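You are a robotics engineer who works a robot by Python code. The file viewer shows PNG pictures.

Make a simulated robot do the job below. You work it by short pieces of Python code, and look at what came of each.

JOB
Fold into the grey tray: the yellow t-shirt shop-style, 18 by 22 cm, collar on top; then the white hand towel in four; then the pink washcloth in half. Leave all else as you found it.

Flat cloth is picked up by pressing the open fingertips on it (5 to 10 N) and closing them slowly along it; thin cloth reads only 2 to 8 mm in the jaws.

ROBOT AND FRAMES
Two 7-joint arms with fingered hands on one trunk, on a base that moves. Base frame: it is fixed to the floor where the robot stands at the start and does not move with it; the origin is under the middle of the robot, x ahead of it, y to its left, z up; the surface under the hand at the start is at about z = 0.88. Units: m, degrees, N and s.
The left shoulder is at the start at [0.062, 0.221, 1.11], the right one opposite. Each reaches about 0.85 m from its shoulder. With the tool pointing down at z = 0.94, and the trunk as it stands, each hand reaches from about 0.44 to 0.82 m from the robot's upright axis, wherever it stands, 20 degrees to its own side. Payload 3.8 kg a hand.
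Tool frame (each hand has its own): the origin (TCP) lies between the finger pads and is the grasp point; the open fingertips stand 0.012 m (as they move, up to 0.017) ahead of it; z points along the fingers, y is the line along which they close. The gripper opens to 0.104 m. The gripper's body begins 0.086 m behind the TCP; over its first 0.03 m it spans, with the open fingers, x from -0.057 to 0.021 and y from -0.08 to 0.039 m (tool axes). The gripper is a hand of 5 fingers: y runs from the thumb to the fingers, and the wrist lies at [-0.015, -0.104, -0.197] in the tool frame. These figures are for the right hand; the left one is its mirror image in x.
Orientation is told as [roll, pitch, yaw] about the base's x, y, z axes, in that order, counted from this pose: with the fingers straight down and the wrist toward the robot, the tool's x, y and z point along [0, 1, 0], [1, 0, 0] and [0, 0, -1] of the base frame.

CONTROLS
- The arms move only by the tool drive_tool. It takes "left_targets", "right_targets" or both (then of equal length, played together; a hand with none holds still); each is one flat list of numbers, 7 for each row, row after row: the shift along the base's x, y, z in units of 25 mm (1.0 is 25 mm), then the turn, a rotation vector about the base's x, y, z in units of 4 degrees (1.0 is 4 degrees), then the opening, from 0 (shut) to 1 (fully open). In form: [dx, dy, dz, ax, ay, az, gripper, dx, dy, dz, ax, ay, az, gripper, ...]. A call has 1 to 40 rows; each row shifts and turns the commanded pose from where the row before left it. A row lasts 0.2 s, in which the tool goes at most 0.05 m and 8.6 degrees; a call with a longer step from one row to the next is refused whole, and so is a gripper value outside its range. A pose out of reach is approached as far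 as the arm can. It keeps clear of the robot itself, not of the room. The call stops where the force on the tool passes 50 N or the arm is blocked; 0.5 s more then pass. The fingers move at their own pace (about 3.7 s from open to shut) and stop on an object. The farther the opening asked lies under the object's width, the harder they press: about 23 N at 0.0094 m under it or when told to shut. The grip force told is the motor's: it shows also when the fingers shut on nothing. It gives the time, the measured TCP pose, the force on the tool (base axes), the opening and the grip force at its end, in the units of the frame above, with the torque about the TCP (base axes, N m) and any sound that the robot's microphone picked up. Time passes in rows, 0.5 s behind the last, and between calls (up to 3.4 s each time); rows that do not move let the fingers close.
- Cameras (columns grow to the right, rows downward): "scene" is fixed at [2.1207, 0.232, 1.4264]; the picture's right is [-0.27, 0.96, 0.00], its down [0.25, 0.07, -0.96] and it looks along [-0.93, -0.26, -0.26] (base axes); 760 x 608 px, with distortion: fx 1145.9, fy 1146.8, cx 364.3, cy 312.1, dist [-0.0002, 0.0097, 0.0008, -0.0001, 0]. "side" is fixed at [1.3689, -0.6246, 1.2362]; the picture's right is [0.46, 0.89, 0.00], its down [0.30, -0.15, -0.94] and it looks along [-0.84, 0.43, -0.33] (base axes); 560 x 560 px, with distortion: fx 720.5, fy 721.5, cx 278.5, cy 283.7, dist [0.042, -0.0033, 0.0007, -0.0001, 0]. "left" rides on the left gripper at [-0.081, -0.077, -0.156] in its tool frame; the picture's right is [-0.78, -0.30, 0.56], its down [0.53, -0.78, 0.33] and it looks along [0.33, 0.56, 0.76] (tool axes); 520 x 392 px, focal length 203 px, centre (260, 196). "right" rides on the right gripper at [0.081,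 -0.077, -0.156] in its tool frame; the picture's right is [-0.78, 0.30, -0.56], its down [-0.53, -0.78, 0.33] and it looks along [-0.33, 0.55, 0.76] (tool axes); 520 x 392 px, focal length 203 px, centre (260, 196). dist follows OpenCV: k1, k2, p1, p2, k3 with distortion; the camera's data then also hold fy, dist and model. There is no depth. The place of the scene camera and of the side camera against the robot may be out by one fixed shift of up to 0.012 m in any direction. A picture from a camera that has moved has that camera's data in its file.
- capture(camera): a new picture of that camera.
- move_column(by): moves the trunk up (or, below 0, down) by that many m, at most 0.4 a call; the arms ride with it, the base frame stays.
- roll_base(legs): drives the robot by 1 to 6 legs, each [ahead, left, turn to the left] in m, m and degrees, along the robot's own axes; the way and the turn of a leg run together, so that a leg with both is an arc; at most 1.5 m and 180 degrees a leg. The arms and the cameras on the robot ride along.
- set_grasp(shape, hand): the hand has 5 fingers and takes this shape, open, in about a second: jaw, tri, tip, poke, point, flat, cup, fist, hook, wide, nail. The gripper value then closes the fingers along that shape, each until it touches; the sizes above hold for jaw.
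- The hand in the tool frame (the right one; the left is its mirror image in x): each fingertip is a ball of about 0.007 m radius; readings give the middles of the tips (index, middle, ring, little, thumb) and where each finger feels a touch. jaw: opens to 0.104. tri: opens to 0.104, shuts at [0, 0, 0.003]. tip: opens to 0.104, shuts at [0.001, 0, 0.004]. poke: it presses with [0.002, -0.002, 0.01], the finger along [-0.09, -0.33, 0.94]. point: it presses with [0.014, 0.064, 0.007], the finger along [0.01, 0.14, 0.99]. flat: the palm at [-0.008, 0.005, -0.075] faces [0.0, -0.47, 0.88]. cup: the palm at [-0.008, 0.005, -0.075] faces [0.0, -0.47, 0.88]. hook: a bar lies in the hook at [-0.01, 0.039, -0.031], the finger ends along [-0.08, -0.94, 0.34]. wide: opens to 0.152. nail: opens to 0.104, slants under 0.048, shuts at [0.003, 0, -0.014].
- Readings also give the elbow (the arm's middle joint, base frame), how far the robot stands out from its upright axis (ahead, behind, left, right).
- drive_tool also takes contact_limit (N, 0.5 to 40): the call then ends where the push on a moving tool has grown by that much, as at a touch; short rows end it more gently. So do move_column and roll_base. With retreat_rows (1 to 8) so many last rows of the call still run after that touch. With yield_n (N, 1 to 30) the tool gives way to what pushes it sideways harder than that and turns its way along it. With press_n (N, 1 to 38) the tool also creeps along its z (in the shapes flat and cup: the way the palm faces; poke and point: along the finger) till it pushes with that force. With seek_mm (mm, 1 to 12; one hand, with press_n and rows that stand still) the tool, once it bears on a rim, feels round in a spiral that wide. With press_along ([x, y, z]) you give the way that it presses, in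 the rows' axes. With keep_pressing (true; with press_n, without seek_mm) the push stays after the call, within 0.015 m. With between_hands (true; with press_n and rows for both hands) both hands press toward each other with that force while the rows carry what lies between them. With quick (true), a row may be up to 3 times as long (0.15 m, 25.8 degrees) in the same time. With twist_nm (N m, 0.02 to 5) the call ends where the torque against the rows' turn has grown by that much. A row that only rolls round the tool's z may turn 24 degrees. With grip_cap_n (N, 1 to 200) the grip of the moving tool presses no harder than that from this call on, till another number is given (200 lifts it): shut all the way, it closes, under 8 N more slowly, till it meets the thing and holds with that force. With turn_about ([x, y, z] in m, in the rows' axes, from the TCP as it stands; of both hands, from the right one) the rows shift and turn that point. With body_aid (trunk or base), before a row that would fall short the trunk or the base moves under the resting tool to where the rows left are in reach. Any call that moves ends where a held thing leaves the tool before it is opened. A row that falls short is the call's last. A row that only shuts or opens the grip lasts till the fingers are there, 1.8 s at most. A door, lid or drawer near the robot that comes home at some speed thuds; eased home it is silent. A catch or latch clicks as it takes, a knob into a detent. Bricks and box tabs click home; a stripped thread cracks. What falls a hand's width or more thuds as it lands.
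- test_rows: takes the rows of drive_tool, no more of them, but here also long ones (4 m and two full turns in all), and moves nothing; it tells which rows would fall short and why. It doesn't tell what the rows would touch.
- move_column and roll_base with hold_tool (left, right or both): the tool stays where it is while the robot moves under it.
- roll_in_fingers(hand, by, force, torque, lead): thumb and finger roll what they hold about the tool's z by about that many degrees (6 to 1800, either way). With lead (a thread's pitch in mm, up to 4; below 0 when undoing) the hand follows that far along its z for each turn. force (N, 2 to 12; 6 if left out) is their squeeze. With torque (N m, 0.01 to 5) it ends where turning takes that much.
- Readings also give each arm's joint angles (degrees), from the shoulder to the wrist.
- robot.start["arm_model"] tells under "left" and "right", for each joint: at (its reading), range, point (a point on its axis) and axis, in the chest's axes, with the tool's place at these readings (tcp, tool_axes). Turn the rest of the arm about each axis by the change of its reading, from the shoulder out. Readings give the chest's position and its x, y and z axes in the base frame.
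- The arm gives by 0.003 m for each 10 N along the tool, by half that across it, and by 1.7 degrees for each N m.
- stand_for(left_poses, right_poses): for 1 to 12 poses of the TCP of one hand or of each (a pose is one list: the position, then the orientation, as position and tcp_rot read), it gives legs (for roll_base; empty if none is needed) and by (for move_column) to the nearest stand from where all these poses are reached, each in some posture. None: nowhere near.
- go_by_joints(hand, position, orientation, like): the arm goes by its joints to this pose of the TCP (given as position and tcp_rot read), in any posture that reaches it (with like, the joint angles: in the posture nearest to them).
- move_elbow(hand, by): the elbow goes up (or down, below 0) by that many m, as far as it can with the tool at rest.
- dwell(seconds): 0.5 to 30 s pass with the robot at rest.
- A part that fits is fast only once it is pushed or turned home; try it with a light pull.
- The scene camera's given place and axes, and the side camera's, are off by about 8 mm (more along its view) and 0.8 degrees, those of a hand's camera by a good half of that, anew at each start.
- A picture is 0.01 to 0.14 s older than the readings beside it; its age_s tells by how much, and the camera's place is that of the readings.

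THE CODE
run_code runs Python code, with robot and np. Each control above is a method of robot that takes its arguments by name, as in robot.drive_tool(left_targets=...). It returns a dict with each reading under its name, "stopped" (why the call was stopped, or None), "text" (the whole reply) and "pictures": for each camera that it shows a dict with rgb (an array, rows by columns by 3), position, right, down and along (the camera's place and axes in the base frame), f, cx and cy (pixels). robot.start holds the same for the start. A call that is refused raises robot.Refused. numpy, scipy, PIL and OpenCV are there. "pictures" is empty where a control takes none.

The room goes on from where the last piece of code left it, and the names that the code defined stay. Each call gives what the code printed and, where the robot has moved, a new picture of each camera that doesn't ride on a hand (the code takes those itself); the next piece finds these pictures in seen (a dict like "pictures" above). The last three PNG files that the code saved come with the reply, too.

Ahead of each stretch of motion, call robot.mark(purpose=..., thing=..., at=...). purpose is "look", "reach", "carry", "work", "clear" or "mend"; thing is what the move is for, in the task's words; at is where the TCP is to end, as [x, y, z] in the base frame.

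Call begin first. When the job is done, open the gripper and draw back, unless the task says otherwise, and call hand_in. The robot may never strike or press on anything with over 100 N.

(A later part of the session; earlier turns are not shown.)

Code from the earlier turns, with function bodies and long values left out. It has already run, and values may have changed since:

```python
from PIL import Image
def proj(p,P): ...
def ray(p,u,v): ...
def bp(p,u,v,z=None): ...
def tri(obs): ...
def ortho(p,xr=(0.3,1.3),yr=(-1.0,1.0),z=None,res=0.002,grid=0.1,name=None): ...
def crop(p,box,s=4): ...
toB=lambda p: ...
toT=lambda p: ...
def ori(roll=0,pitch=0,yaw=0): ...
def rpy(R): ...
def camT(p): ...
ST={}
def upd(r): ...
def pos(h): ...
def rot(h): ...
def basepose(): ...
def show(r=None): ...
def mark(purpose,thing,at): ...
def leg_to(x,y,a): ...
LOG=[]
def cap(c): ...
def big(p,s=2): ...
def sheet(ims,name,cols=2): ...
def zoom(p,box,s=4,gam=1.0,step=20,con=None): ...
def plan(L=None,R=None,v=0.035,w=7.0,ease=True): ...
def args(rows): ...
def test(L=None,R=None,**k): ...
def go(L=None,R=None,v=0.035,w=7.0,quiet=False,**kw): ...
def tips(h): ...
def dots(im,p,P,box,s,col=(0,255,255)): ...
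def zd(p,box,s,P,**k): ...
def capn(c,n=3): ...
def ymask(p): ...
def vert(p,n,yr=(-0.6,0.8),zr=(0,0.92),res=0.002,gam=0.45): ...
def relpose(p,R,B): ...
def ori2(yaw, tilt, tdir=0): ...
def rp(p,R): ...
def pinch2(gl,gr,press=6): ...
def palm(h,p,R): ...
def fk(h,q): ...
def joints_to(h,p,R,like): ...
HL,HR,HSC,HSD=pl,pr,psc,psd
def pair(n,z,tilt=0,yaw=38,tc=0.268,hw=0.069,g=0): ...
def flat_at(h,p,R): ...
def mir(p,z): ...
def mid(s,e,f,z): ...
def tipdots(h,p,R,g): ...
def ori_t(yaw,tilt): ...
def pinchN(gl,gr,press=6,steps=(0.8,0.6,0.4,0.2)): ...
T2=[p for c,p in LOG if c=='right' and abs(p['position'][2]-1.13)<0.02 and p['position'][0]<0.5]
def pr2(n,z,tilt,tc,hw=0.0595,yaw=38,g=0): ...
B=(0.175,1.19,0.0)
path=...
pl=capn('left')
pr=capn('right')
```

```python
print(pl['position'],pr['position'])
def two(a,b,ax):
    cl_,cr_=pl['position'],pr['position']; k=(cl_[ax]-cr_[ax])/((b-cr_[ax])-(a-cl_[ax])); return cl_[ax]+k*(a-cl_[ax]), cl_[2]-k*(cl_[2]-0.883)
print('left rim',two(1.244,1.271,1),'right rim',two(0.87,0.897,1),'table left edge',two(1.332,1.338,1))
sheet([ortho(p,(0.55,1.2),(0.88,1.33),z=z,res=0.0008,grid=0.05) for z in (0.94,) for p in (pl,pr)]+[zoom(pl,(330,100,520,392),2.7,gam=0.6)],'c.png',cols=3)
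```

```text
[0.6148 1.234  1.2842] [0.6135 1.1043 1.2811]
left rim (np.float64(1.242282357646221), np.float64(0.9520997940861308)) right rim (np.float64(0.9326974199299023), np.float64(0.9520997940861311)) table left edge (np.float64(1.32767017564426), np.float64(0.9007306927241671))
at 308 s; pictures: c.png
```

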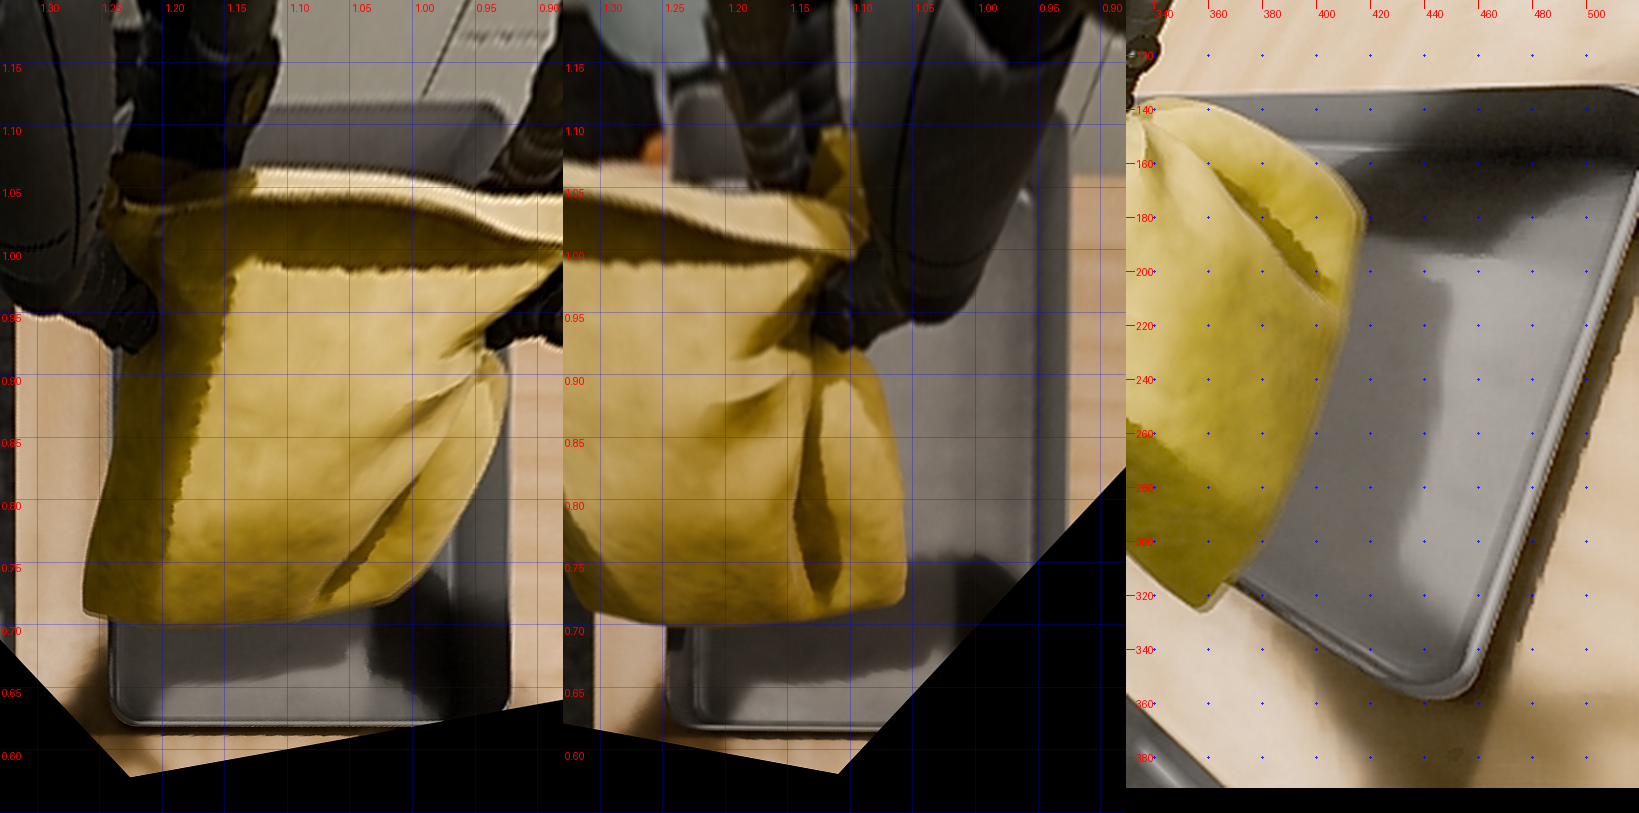

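```python
print(tri([(pl,360,325),(pr,97,184)]),tri([(pl,417,180),(pr,173,331)]))
tc=1.09
path=[pr2(0.9,1.13,40,tc),pr2(1.03,1.09,62,tc),pr2(1.03,1.04,62,tc),pr2(0.96,0.985,54,tc),pr2(0.90,0.945,46,tc),pr2(0.865,0.925,40,tc)]
test(L=[a for a,b in path],R=[b for a,b in path])
for tilt in (40,46,54,62):
    R_=ori2(-38,tilt,0); print(tilt,'wrist',(R_@np.array([0.015,-0.104,-0.197])).round(3),'cam',(R_@np.array([-0.081,-0.077,-0.156])).round(3),'thenar',(R_@np.array([0,-0.068,-0.07])).round(3),'heel',(R_@np.array([0,-0.08,-0.116])).round(3))
```

```text
(array([0.685 , 1.2524, 1.0365]), [0.0022409302875542156, 0.0022409302875542256]) (array([0.6975, 1.0696, 1.0201]), [0.002228036436534093, 0.002228036436534309])
19 rows: every row is in reach
left fingertips at the last pose, as now bent (base frame): [[1.213, 0.759, 0.923], [1.227, 0.772, 0.93], [1.234, 0.788, 0.937], [1.238, 0.798, 0.953], [1.209, 0.776, 0.918]]
right fingertips at the last pose, as now bent (base frame): [[1.184, 0.667, 0.927], [1.184, 0.653, 0.931], [1.179, 0.637, 0.938], [1.174, 0.626, 0.954], [1.167, 0.66, 0.922]]
40 wrist [-0.182  0.076  0.104] cam [-0.185 -0.016  0.048] thenar [-0.086  0.042  0.019] heel [-0.123  0.049  0.048]
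46 wrist [-0.192  0.076  0.085] cam [-0.189 -0.016  0.029] thenar [-0.088  0.042  0.01 ] heel [-0.127  0.049  0.035]
54 wrist [-0.202  0.076  0.057] cam [-0.191 -0.016  0.002] thenar [-0.088  0.042 -0.002] heel [-0.131  0.049  0.017]
62 wrist [-0.208  0.076  0.028] cam [-0.19  -0.016 -0.024] thenar [-0.087  0.042 -0.014] heel [-0.132  0.049 -0.001]
at 309 s; pictures: scene, side
```

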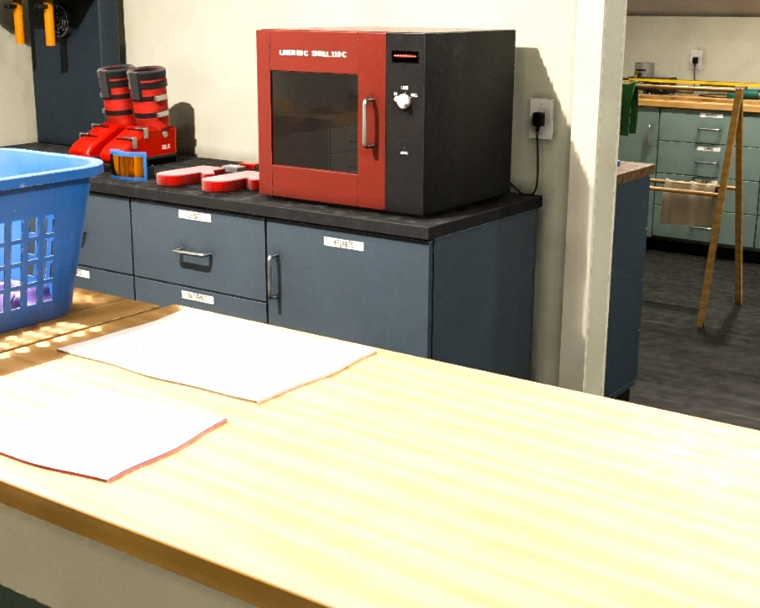

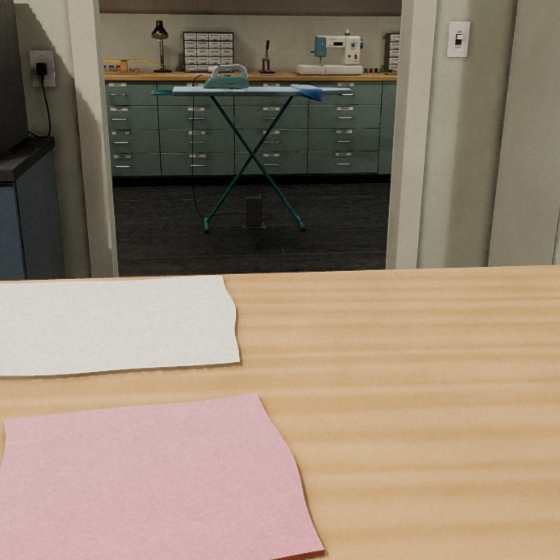

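```python
tc=1.087; hw=0.0585
path=[pr2(0.9,1.125,42,tc,hw),pr2(1.04,1.07,66,tc,hw),pr2(1.045,1.035,68,tc,hw)]
t_=test(L=[a for a,b in path],R=[b for a,b in path])
mark('carry','yellow t-shirt',(0.90,tc+hw,0.92))
if 'every row' in t_['text']:
    r=go(L=[a for a,b in path],R=[b for a,b in path],v=0.035)
    pl=capn('left'); pr=capn('right')
    sheet([Image.fromarray(pl['rgb']).resize((1040,784),Image.LANCZOS),Image.fromarray(pr['rgb']).resize((1040,784),Image.LANCZOS)],'c.png')
```

```text
12 rows: left hand would fall short: row 10, 11, 12 (row 10: the arm is stretched; short by 0.009 m and 1.0 degrees; the last pose is in reach with the trunk moved by -0.05 m; with body_aid the robot looks for a place from which the rows are in reach)
left fingertips at the last pose, as now bent (base frame): [[1.381, 0.691, 1.035], [1.39, 0.706, 1.045], [1.394, 0.723, 1.052], [1.391, 0.736, 1.066], [1.38, 0.707, 1.027]]
right fingertips at the last pose, as now bent (base frame): [[1.349, 0.601, 1.041], [1.347, 0.589, 1.047], [1.339, 0.574, 1.054], [1.327, 0.566, 1.067], [1.337, 0.593, 1.03]]
at 309 s; pictures: scene, side
```

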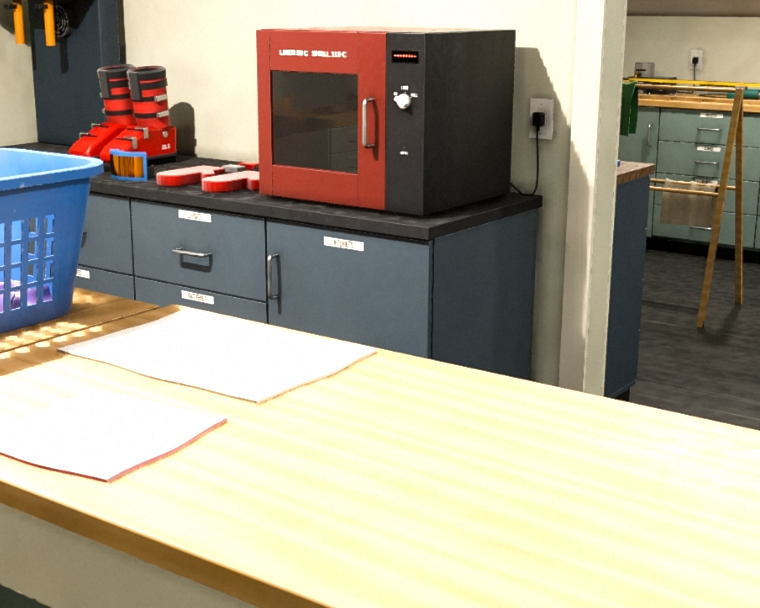

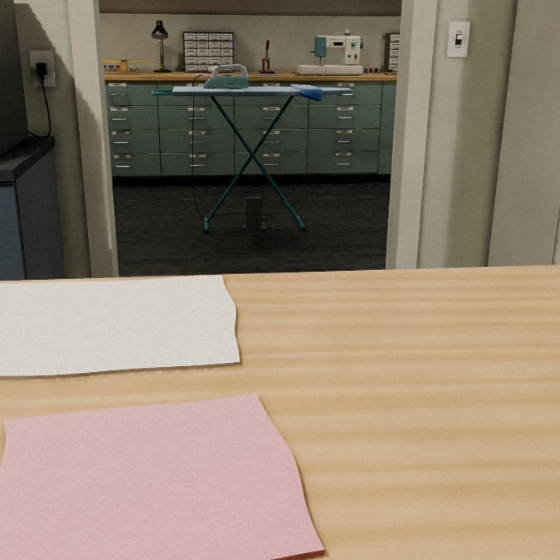

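```python
upd(robot.roll_base(legs=[leg_to(0.183,1.095,0.0)]))
path=[pr2(0.9,1.125,42,tc,hw),pr2(1.04,1.07,66,tc,hw),pr2(1.05,1.04,68,tc,hw)]
t_=test(L=[a for a,b in path],R=[b for a,b in path])
if 'every row' in t_['text']:
    r=go(L=[a for a,b in path],R=[b for a,b in path],v=0.035)
    pl=capn('left'); pr=capn('right')
    sheet([Image.fromarray(pl['rgb']).resize((1040,784),Image.LANCZOS),Image.fromarray(pr['rgb']).resize((1040,784),Image.LANCZOS)],'c.png')
```

```text
11 rows: every row is in reach
left fingertips at the last pose, as now bent (base frame): [[1.385, 0.688, 1.04], [1.395, 0.702, 1.05], [1.399, 0.72, 1.057], [1.396, 0.732, 1.071], [1.384, 0.703, 1.032]]
right fingertips at the last pose, as now bent (base frame): [[1.354, 0.598, 1.046], [1.352, 0.585, 1.052], [1.344, 0.57, 1.058], [1.332, 0.562, 1.071], [1.342, 0.59, 1.035]]
t 314.3 stopped None base [0.182 1.096 0.   ] chest [0.205 1.097 1.12 ]
left [1.0492 1.1435 1.0399] [ 56.5 -46.9 -64.1] F [-0.3 -2.  -1.6] w 0.0014 g 22.9 q [79.0, 4.3, -41.9, 38.3, -28.8, 0.8, 34.1] elb [0.53 1.32 1.03]
right [1.0501 1.0264 1.0403] [-56.5 -47.   64.1] F [-0.7 -1.1 -0.6] w 0.0024 g 22.6 q [79.6, 7.9, -45.9, 39.6, -11.0, 1.8, 21.3] elb [0.52 0.86 1.03]
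["left joints allow a turn about the tool's z of: [40.0, -10.0]", "right joints allow a turn about the tool's z of: [30.0, -40.0]", 'stops so far: 1']
at 315 s; pictures: scene, side
```

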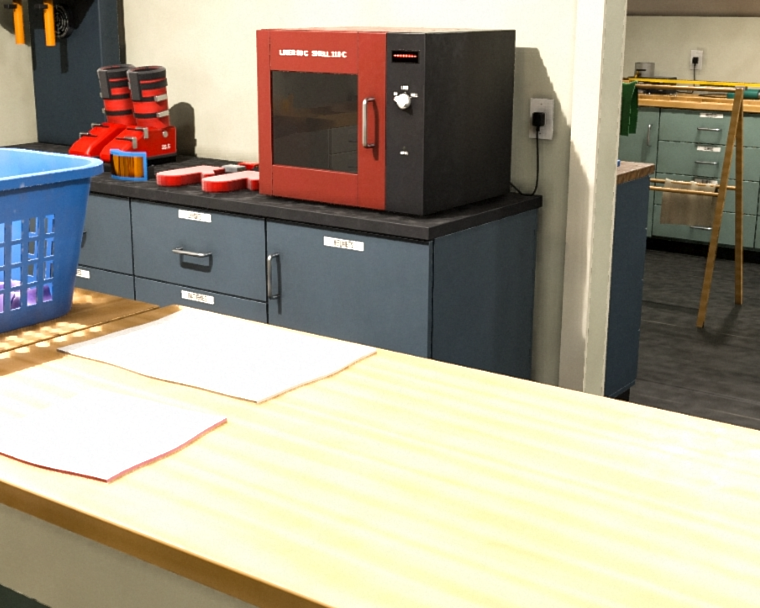

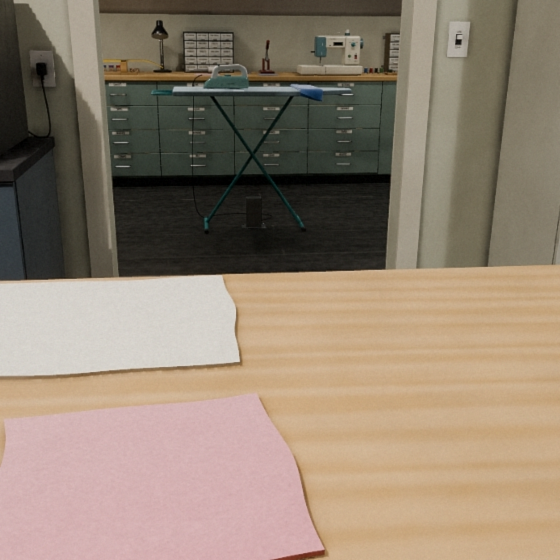

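View /workdir/runs/start0/c.png

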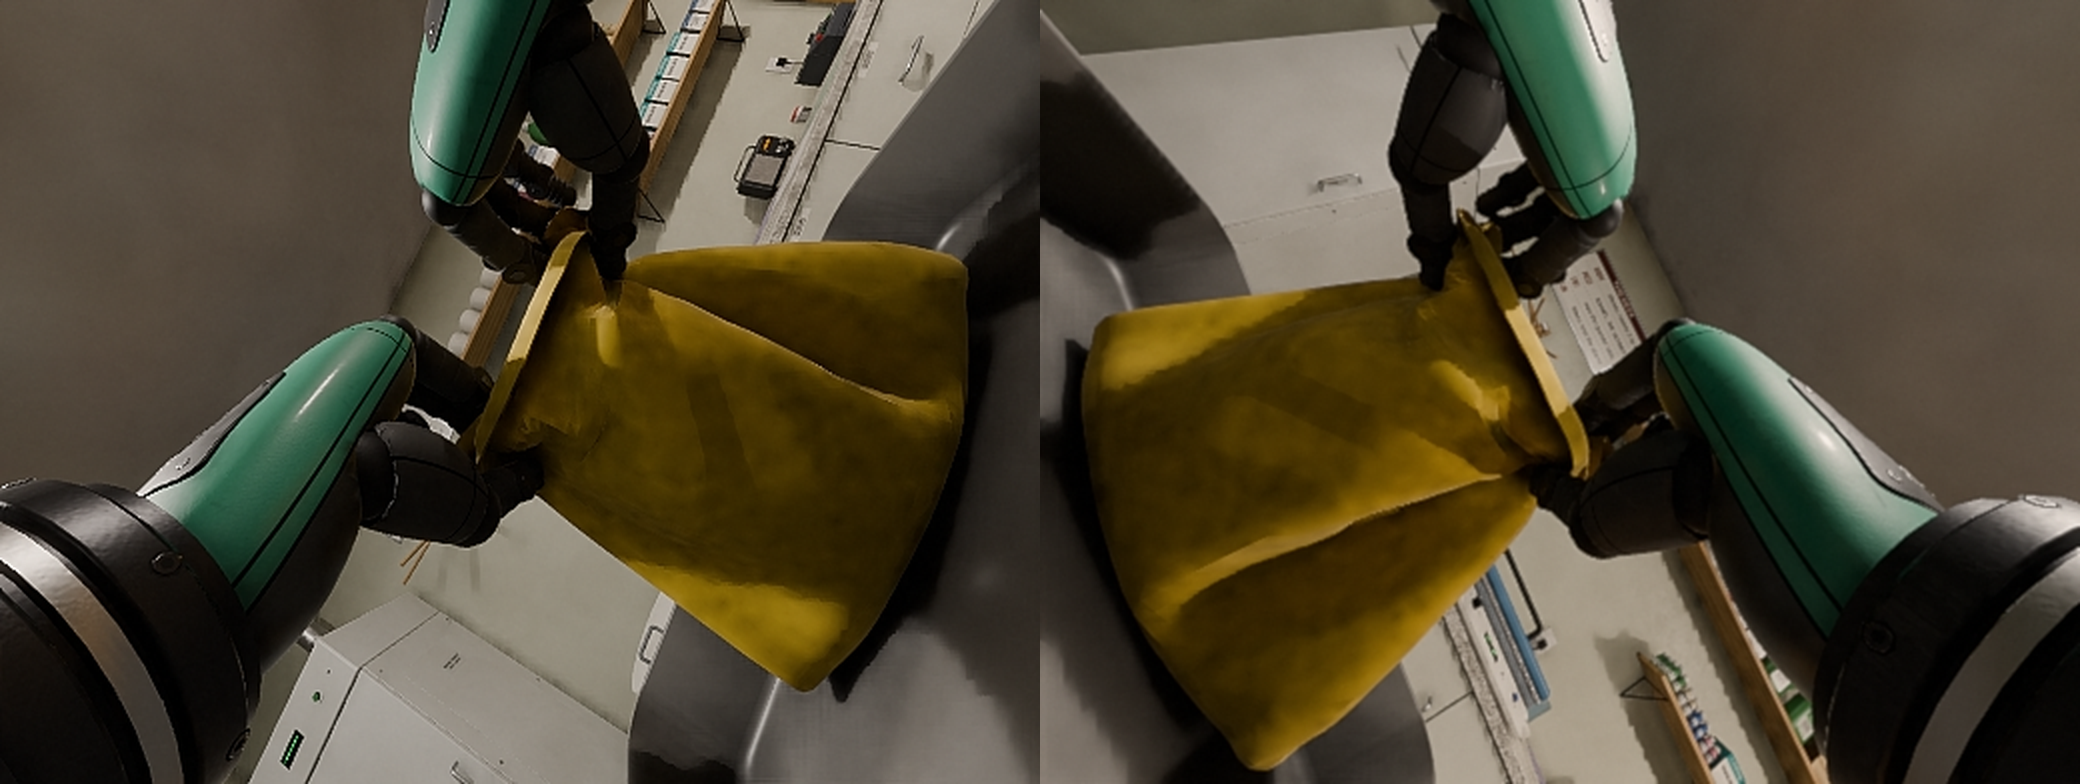

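```python
print(tri([(pl,404,345),(pr,29,159)]),tri([(pl,483,131),(pr,106,384)]))
def armclear():
    out=[]
    for h in('left','right'):
        e=toT(ST[h+'_elbow']); w=pos(h)+rot(h)@np.array([0.015 if h=='left' else -0.015,-0.104,-0.197])
        S=np.array([e+(w-e)*s for s in np.linspace(0,1,30)])
        rim=np.array([[n,t,0.945] for n in np.linspace(0.615,1.12,40) for t in(0.925,1.245)]+[[0.615,t,0.945] for t in np.linspace(0.925,1.245,30)])
        d=np.linalg.norm(S[:,None]-rim[None],axis=2).min()
        out.append((h,'elbow',e.round(3).tolist(),'wrist',w.round(3).tolist(),'axis to rim',round(d,3)))
    print(*out,sep='\n')
armclear()
path=[pr2(1.04,1.018,66,tc,hw),pr2(1.005,1.005,62,tc,hw)]
r=go(L=[a for a,b in path],R=[b for a,b in path],v=0.012)
armclear()
pl=capn('left'); pr=capn('right')
sheet([Image.fromarray(pl['rgb']).resize((780,588),Image.LANCZOS),Image.fromarray(pr['rgb']).resize((780,588),Image.LANCZOS)],'c.png')
```

```text
(array([1.0742, 1.1728, 0.8941]), [0.002883145770925675, 0.0028831457709261334]) (array([1.0598, 0.9817, 0.9001]), [0.006634049566185548, 0.006634049566185324])
('left', 'elbow', [0.526, 1.319, 1.026], 'wrist', [0.839, 1.219, 1.047], 'axis to rim', np.float64(0.095))
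('right', 'elbow', [0.524, 0.856, 1.028], 'wrist', [0.84, 0.951, 1.047], 'axis to rim', np.float64(0.095))
t 316.9 stopped None base [0.182 1.096 0.   ] chest [0.205 1.097 1.12 ]
left [1.005  1.1467 1.0057] [ 49.7 -44.3 -59.5] F [-0.1 -2.3 -1.2] w 0.0014 g 23.1 q [76.4, 18.7, -59.9, 60.7, -14.5, -12.9, 39.8] elb [0.51 1.39 1.01]
right [1.0046 1.029  1.0049] [-49.5 -44.   59.3] F [-0.4 -1.1 -0.2] w 0.0024 g 22.6 q [73.9, 19.3, -54.8, 61.6, -3.5, -11.4, 24.9] elb [0.51 0.8  1.  ]
["left joints allow a turn about the tool's z of: [80.0, -100.0]", "right joints allow a turn about the tool's z of: [40.0, -80.0]", 'stops so far: 1']
('left', 'elbow', [0.512, 1.387, 1.01], 'wrist', [0.797, 1.223, 1.032], 'axis to rim', np.float64(0.084))
('right', 'elbow', [0.505, 0.802, 1.001], 'wrist', [0.797, 0.953, 1.033], 'axis to rim', np.float64(0.08))
at 317 s; pictures: scene, side, c.png
```

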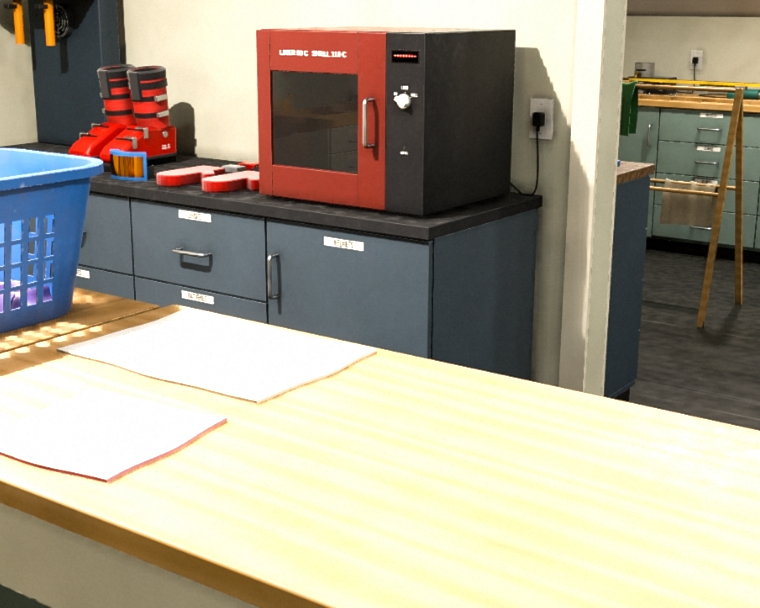

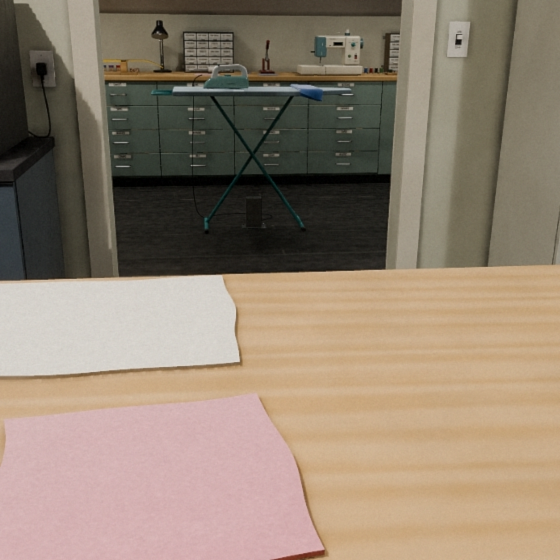

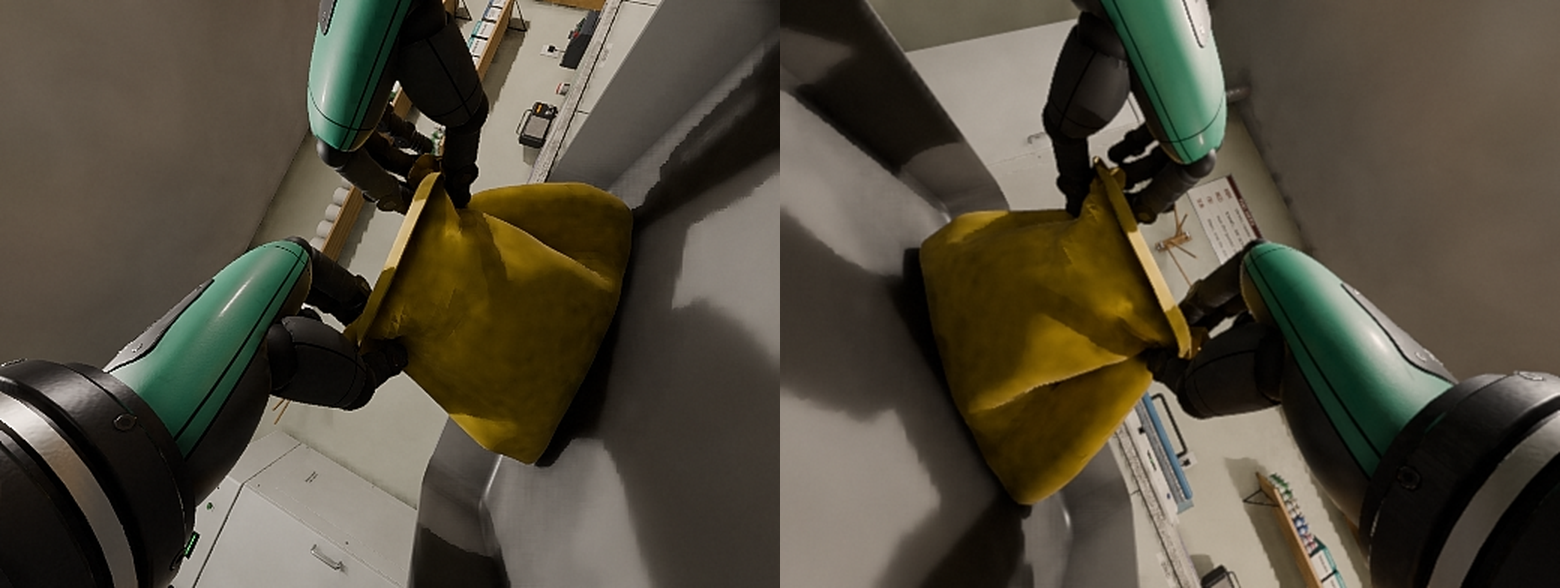

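```python
print(tri([(pl,357,309),(pr,93,164)]),tri([(pl,421,139),(pr,164,336)]))
path=[pr2(0.965,0.982,55,tc,hw),pr2(0.935,0.955,48,tc,hw)]
r=go(L=[a for a,b in path],R=[b for a,b in path],v=0.014)
armclear()
pl=capn('left'); pr=capn('right')
sheet([Image.fromarray(pl['rgb']).resize((780,588),Image.LANCZOS),Image.fromarray(pr['rgb']).resize((780,588),Image.LANCZOS)],'c.png')
```

```text
(array([1.0606, 1.1756, 0.882 ]), [0.0034647758481851014, 0.0034647758481851573]) (array([1.0541, 0.9762, 0.8882]), [0.0055015255449393, 0.00550152554493963])
t 319.2 stopped None base [0.182 1.096 0.   ] chest [0.205 1.097 1.119]
left [0.9351 1.1445 0.955 ] [ 34.  -35.5 -49.1] F [ 0.1 -1.6 -0.7] w 0.0014 g 23.4 q [81.5, 31.1, -75.4, 81.1, 10.4, -28.6, 37.4] elb [0.5  1.44 1.03]
right [0.9355 1.0284 0.9554] [-34.4 -35.8  49.5] F [-0.4 -0.8 -0.3] w 0.0024 g 22.7 q [75.8, 32.3, -67.4, 82.0, 14.0, -27.2, 27.6] elb [0.49 0.74 1.01]
["left joints allow a turn about the tool's z of: [20.0, -140.0]", "right joints allow a turn about the tool's z of: [160.0, -20.0]", 'stops so far: 1']
('left', 'elbow', [0.498, 1.444, 1.033], 'wrist', [0.741, 1.22, 1.034], 'axis to rim', np.float64(0.089))
('right', 'elbow', [0.486, 0.742, 1.014], 'wrist', [0.741, 0.952, 1.033], 'axis to rim', np.float64(0.085))
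at 319 s; pictures: scene, side, c.png
```

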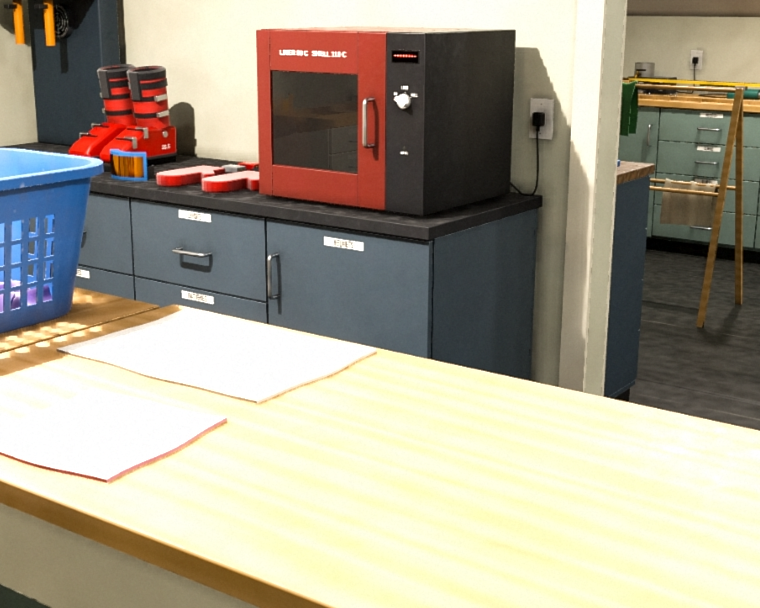

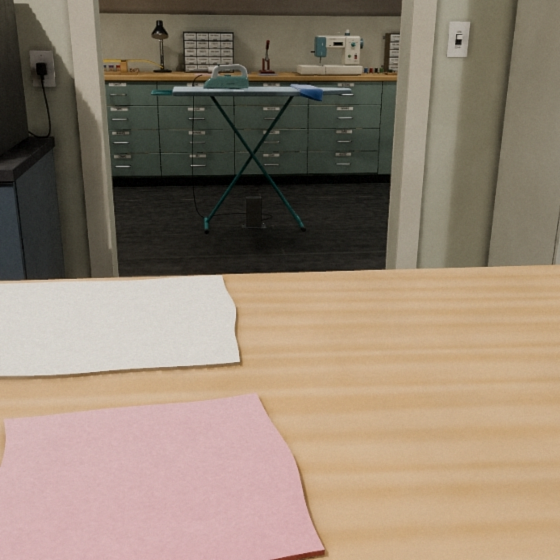

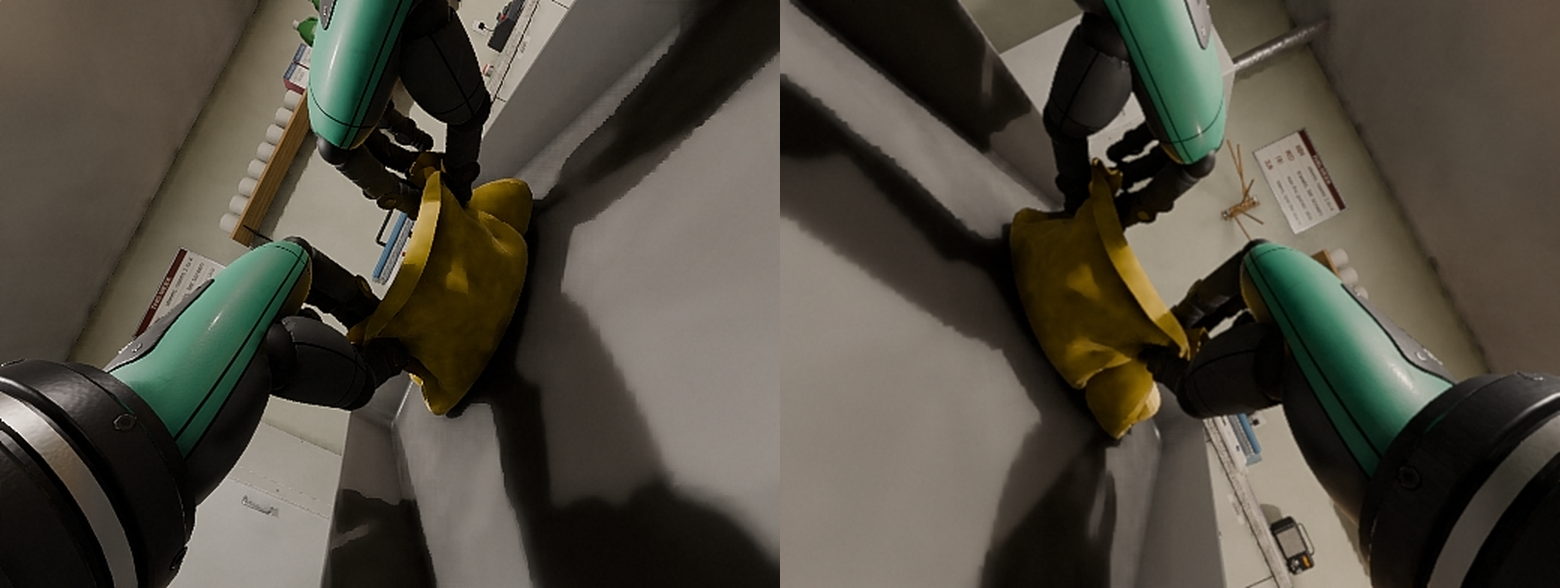

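```python
path=[pr2(0.912,0.933,44,tc,hw),pr2(0.897,0.922,42,tc,hw)]
r=go(L=[a for a,b in path],R=[b for a,b in path],v=0.012,quiet=True)
armclear()
mark('clear','yellow t-shirt',(0.83,tc+hw+0.01,0.96))
a,b=pr2(0.885,0.926,42,tc,hw+0.004,g=0.55)
r=go(L=[(None,None,0.15,1),a+(4,),(None,None,0.55,1)],R=[(None,None,0.15,1),b+(4,),(None,None,0.55,1)])
print(tips('left').round(3),tips('right').round(3))
pl=capn('left'); pr=capn('right')
sheet([zoom(pl,(160,50,420,330),3.6,gam=0.55),zoom(pr,(100,50,360,330),3.6,gam=0.55)],'c.png')
```

```text
["left joints allow a turn about the tool's z of: [20.0, -170.0]", "right joints allow a turn about the tool's z of: [180.0, -20.0]", 'stops so far: 1']
('left', 'elbow', [0.485, 1.463, 1.025], 'wrist', [0.711, 1.221, 1.02], 'axis to rim', np.float64(0.076))
('right', 'elbow', [0.472, 0.725, 1.006], 'wrist', [0.71, 0.953, 1.021], 'axis to rim', np.float64(0.074))
t 323.3 stopped None base [0.182 1.096 0.   ] chest [0.205 1.097 1.119]
left [0.8853 1.1501 0.9251] [ 29.1 -31.7 -46.4] F [-0.2 -1.1 -0.7] w 0.0563 g 0.1 q [78.5, 37.2, -75.9, 92.7, 13.6, -34.9, 37.7] elb [0.48 1.47 1.02]
right [0.8856 1.0242 0.9263] [-29.1 -31.7  46.8] F [-0.1 -1.1 -0.1] w 0.057 g 0.1 q [72.7, 38.4, -68.0, 93.3, 17.8, -33.7, 28.2] elb [0.47 0.72 1.01]
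["left joints allow a turn about the tool's z of: [30.0, -180.0]", "right joints allow a turn about the tool's z of: [190.0, -20.0]", 'stops so far: 1']
[[0.907 1.123 0.938]
 [0.914 1.137 0.945]
 [0.919 1.15  0.956]
 [0.919 1.16  0.972]
 [0.865 1.173 0.904]] [[0.905 1.05  0.939]
 [0.914 1.037 0.947]
 [0.919 1.024 0.957]
 [0.92  1.014 0.973]
 [0.866 1.001 0.905]]
at 323 s; pictures: scene, side, c.png
```

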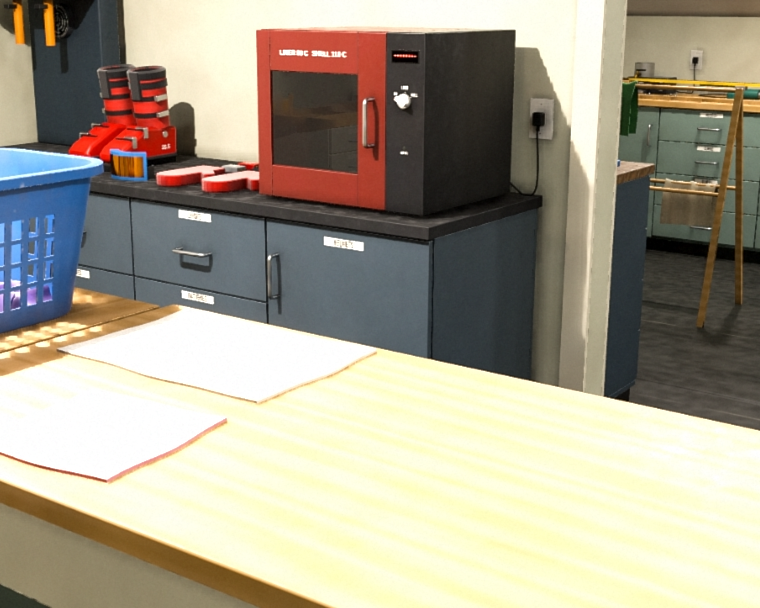

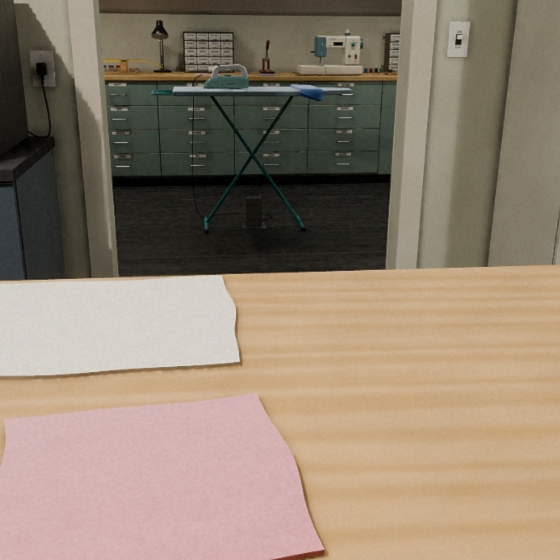

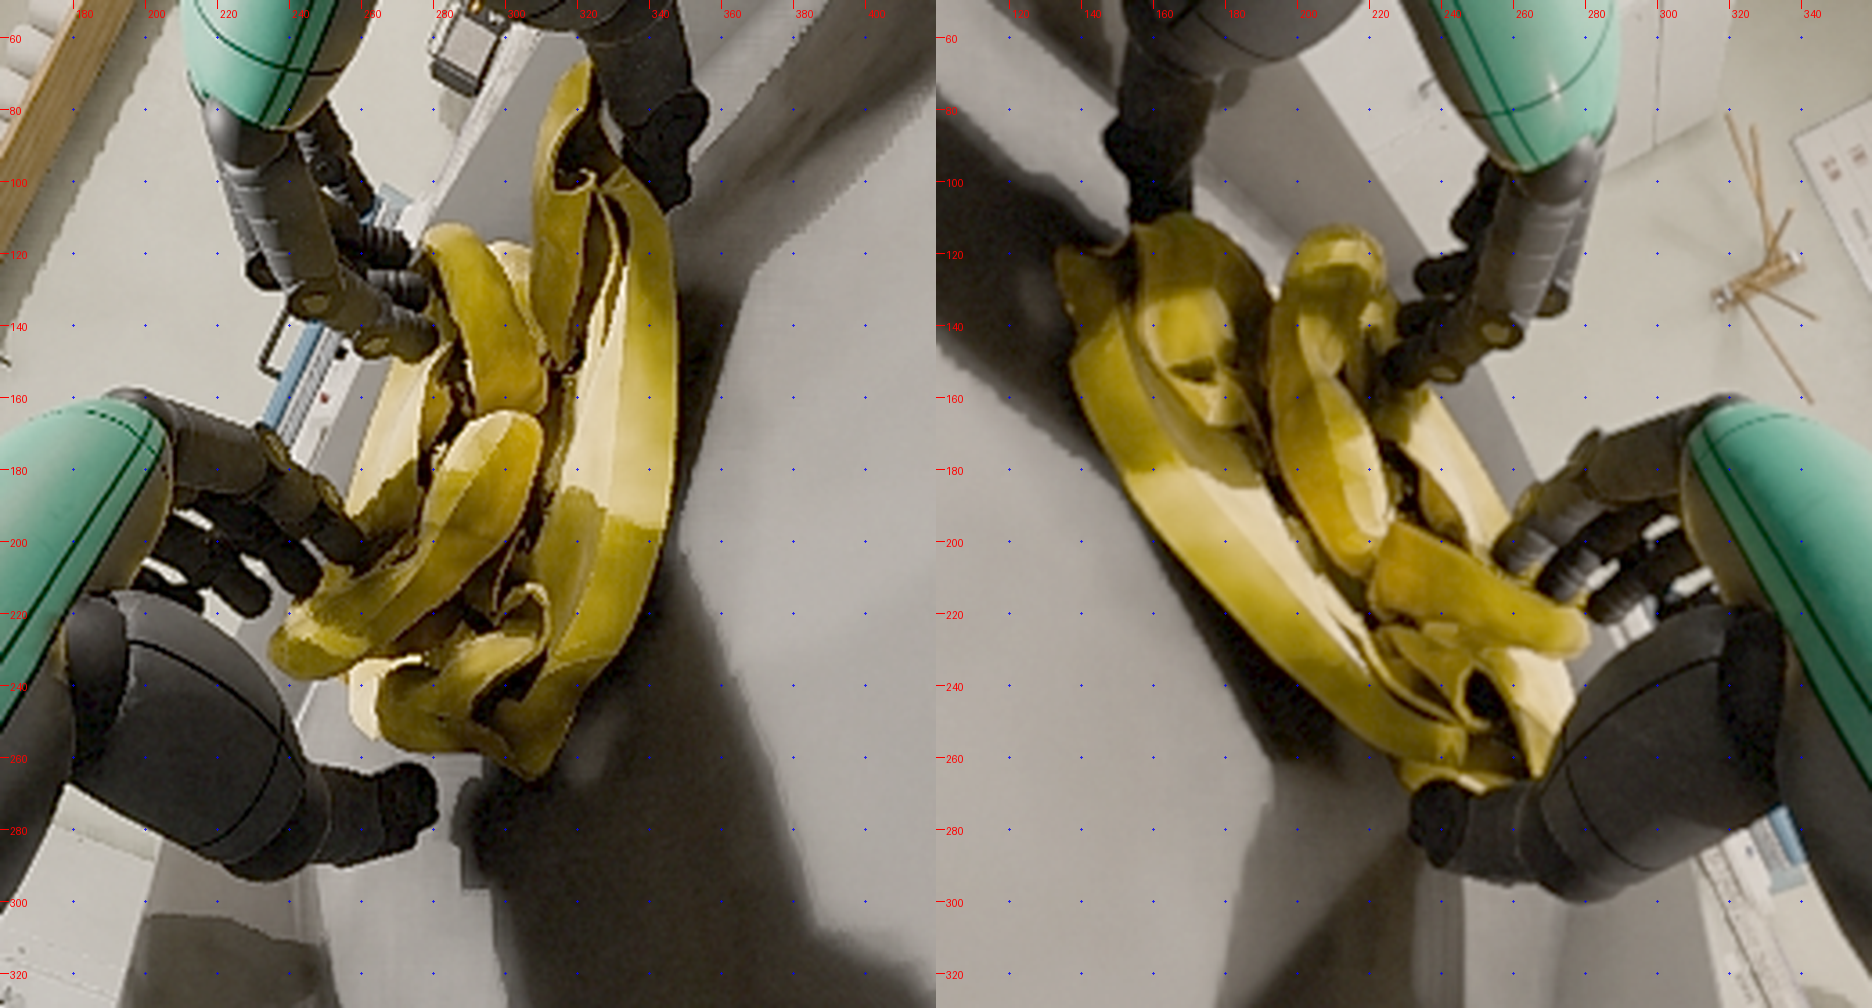

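```python
path=[pr2(0.855,0.921,36,tc,hw+0.004,g=0.55),pr2(0.812,0.922,29,tc,hw+0.004,g=0.55)]
r=go(L=[a for a,b in path],R=[b for a,b in path],v=0.012)
armclear()
pl=capn('left'); pr=capn('right')
sheet([zoom(pl,(160,50,420,330),3.6,gam=0.55),zoom(pr,(100,50,360,330),3.6,gam=0.55)],'c.png')
```

```text
t 325.4 stopped None base [0.182 1.096 0.   ] chest [0.205 1.097 1.12 ]
left [0.8114 1.1493 0.9216] [ 18.8 -22.5 -41.9] F [ 0.1 -0.7 -0.4] w 0.0563 g 0.1 q [83.2, 43.8, -78.8, 106.2, 31.8, -46.2, 34.9] elb [0.47 1.5  1.05]
right [0.8119 1.0248 0.9217] [-18.9 -22.6  41.7] F [-0.3 -0.6 -0.2] w 0.057 g 0.0 q [75.6, 45.1, -69.8, 106.9, 33.0, -47.0, 27.7] elb [0.45 0.69 1.03]
["left joints allow a turn about the tool's z of: [190.0, -110.0]", "right joints allow a turn about the tool's z of: [110.0, -190.0]", 'stops so far: 1']
('left', 'elbow', [0.467, 1.498, 1.05], 'wrist', [0.652, 1.226, 1.059], 'axis to rim', np.float64(0.113))
('right', 'elbow', [0.453, 0.688, 1.028], 'wrist', [0.652, 0.949, 1.058], 'axis to rim', np.float64(0.11))
at 325 s; pictures: scene, side, c.png
```

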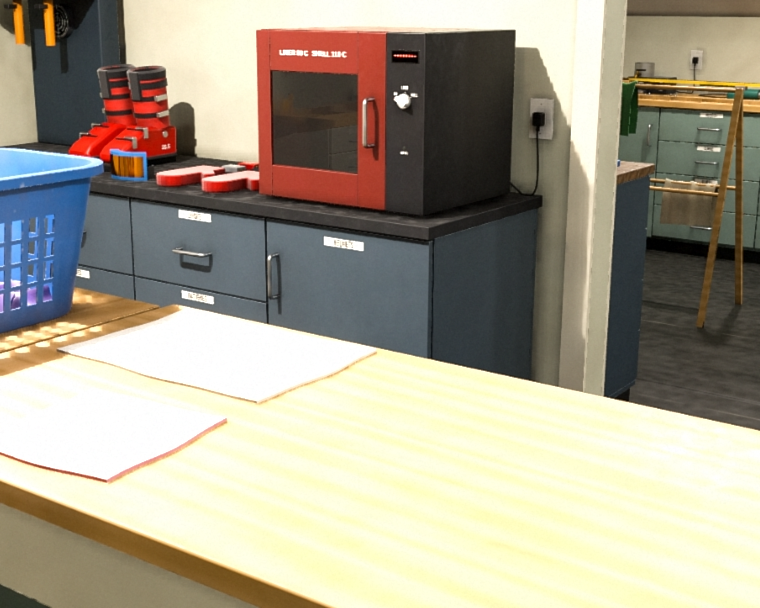

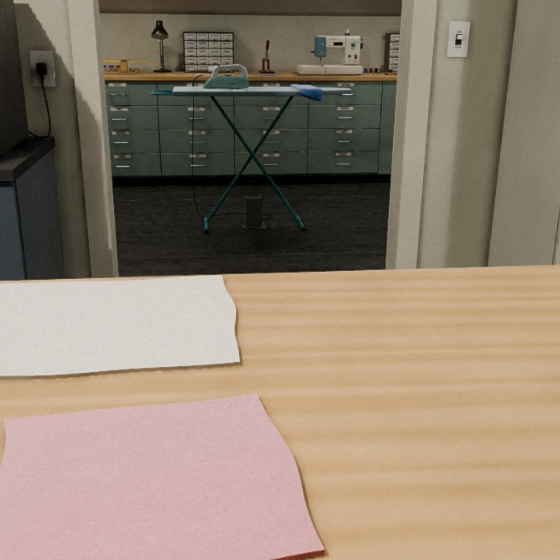

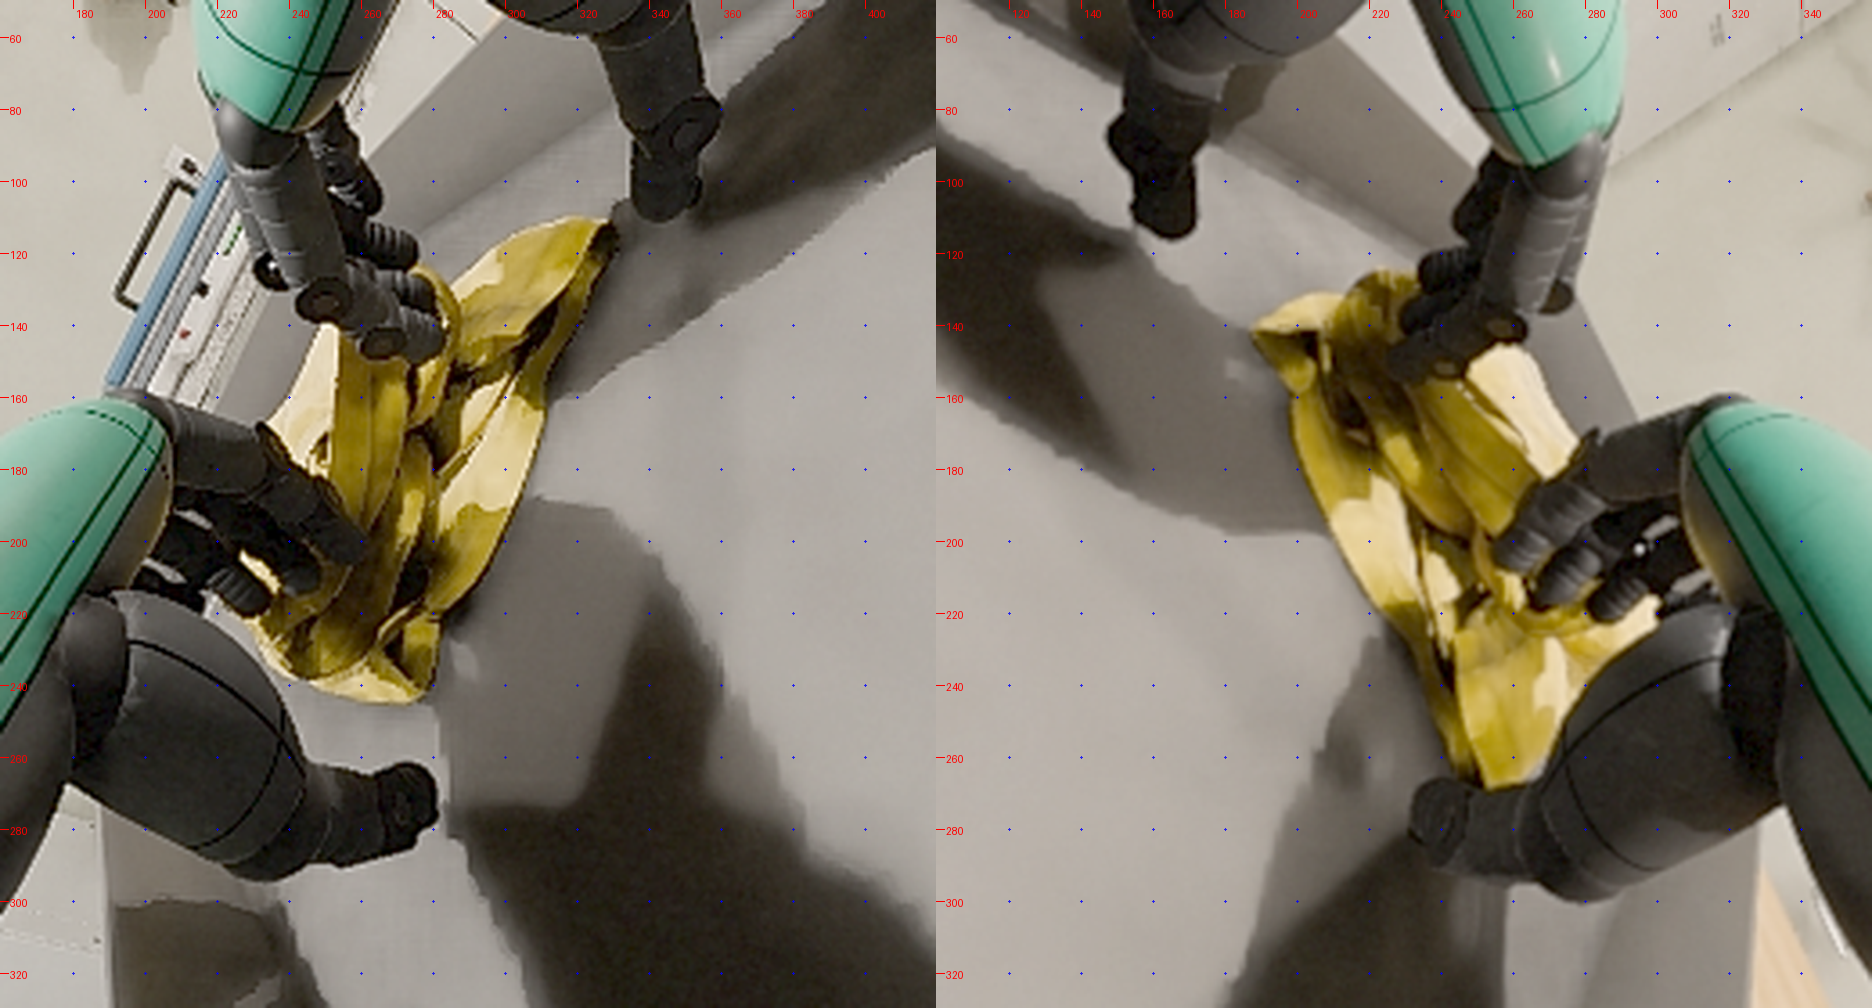

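```python
mark('clear','yellow t-shirt',(0.88,tc+0.13,1.08))
path=[pr2(0.80,0.975,22,tc,hw+0.01,g=0.55),pr2(0.88,1.08,12,tc,0.13,g=0.55)]
r=go(L=[a for a,b in path],R=[b for a,b in path],v=0.035)
pl=capn('left',5); pr=capn('right',5)
sheet([ortho(pl,(0.72,1.15),(0.9,1.27),z=0.905,res=0.0005,grid=0.05),ortho(pr,(0.72,1.15),(0.9,1.27),z=0.905,res=0.0005,grid=0.05),Image.fromarray(pl['rgb']).resize((780,588),Image.LANCZOS),Image.fromarray(pr['rgb']).resize((780,588),Image.LANCZOS)],'c.png')
```

```text
t 327.2 stopped None base [0.182 1.096 0.   ] chest [0.205 1.097 1.12 ]
left [0.8804 1.2165 1.0799] [  7.1  -9.3 -38.6] F [0.1 0.  0.1] w 0.0563 g 0.1 q [104.1, 32.6, -70.2, 69.3, 80.6, -65.0, -3.9] elb [0.5  1.45 1.14]
right [0.8797 0.9572 1.0802] [-7.3 -9.4 38.7] F [-0.3 -0.4  0.1] w 0.057 g 0.0 q [99.2, 32.9, -61.6, 69.6, 76.2, -68.6, -6.9] elb [0.5  0.74 1.12]
["left joints allow a turn about the tool's z of: [40.0, -120.0]", "right joints allow a turn about the tool's z of: [120.0, -40.0]", 'stops so far: 1']
at 327 s; pictures: scene, side, c.png
```

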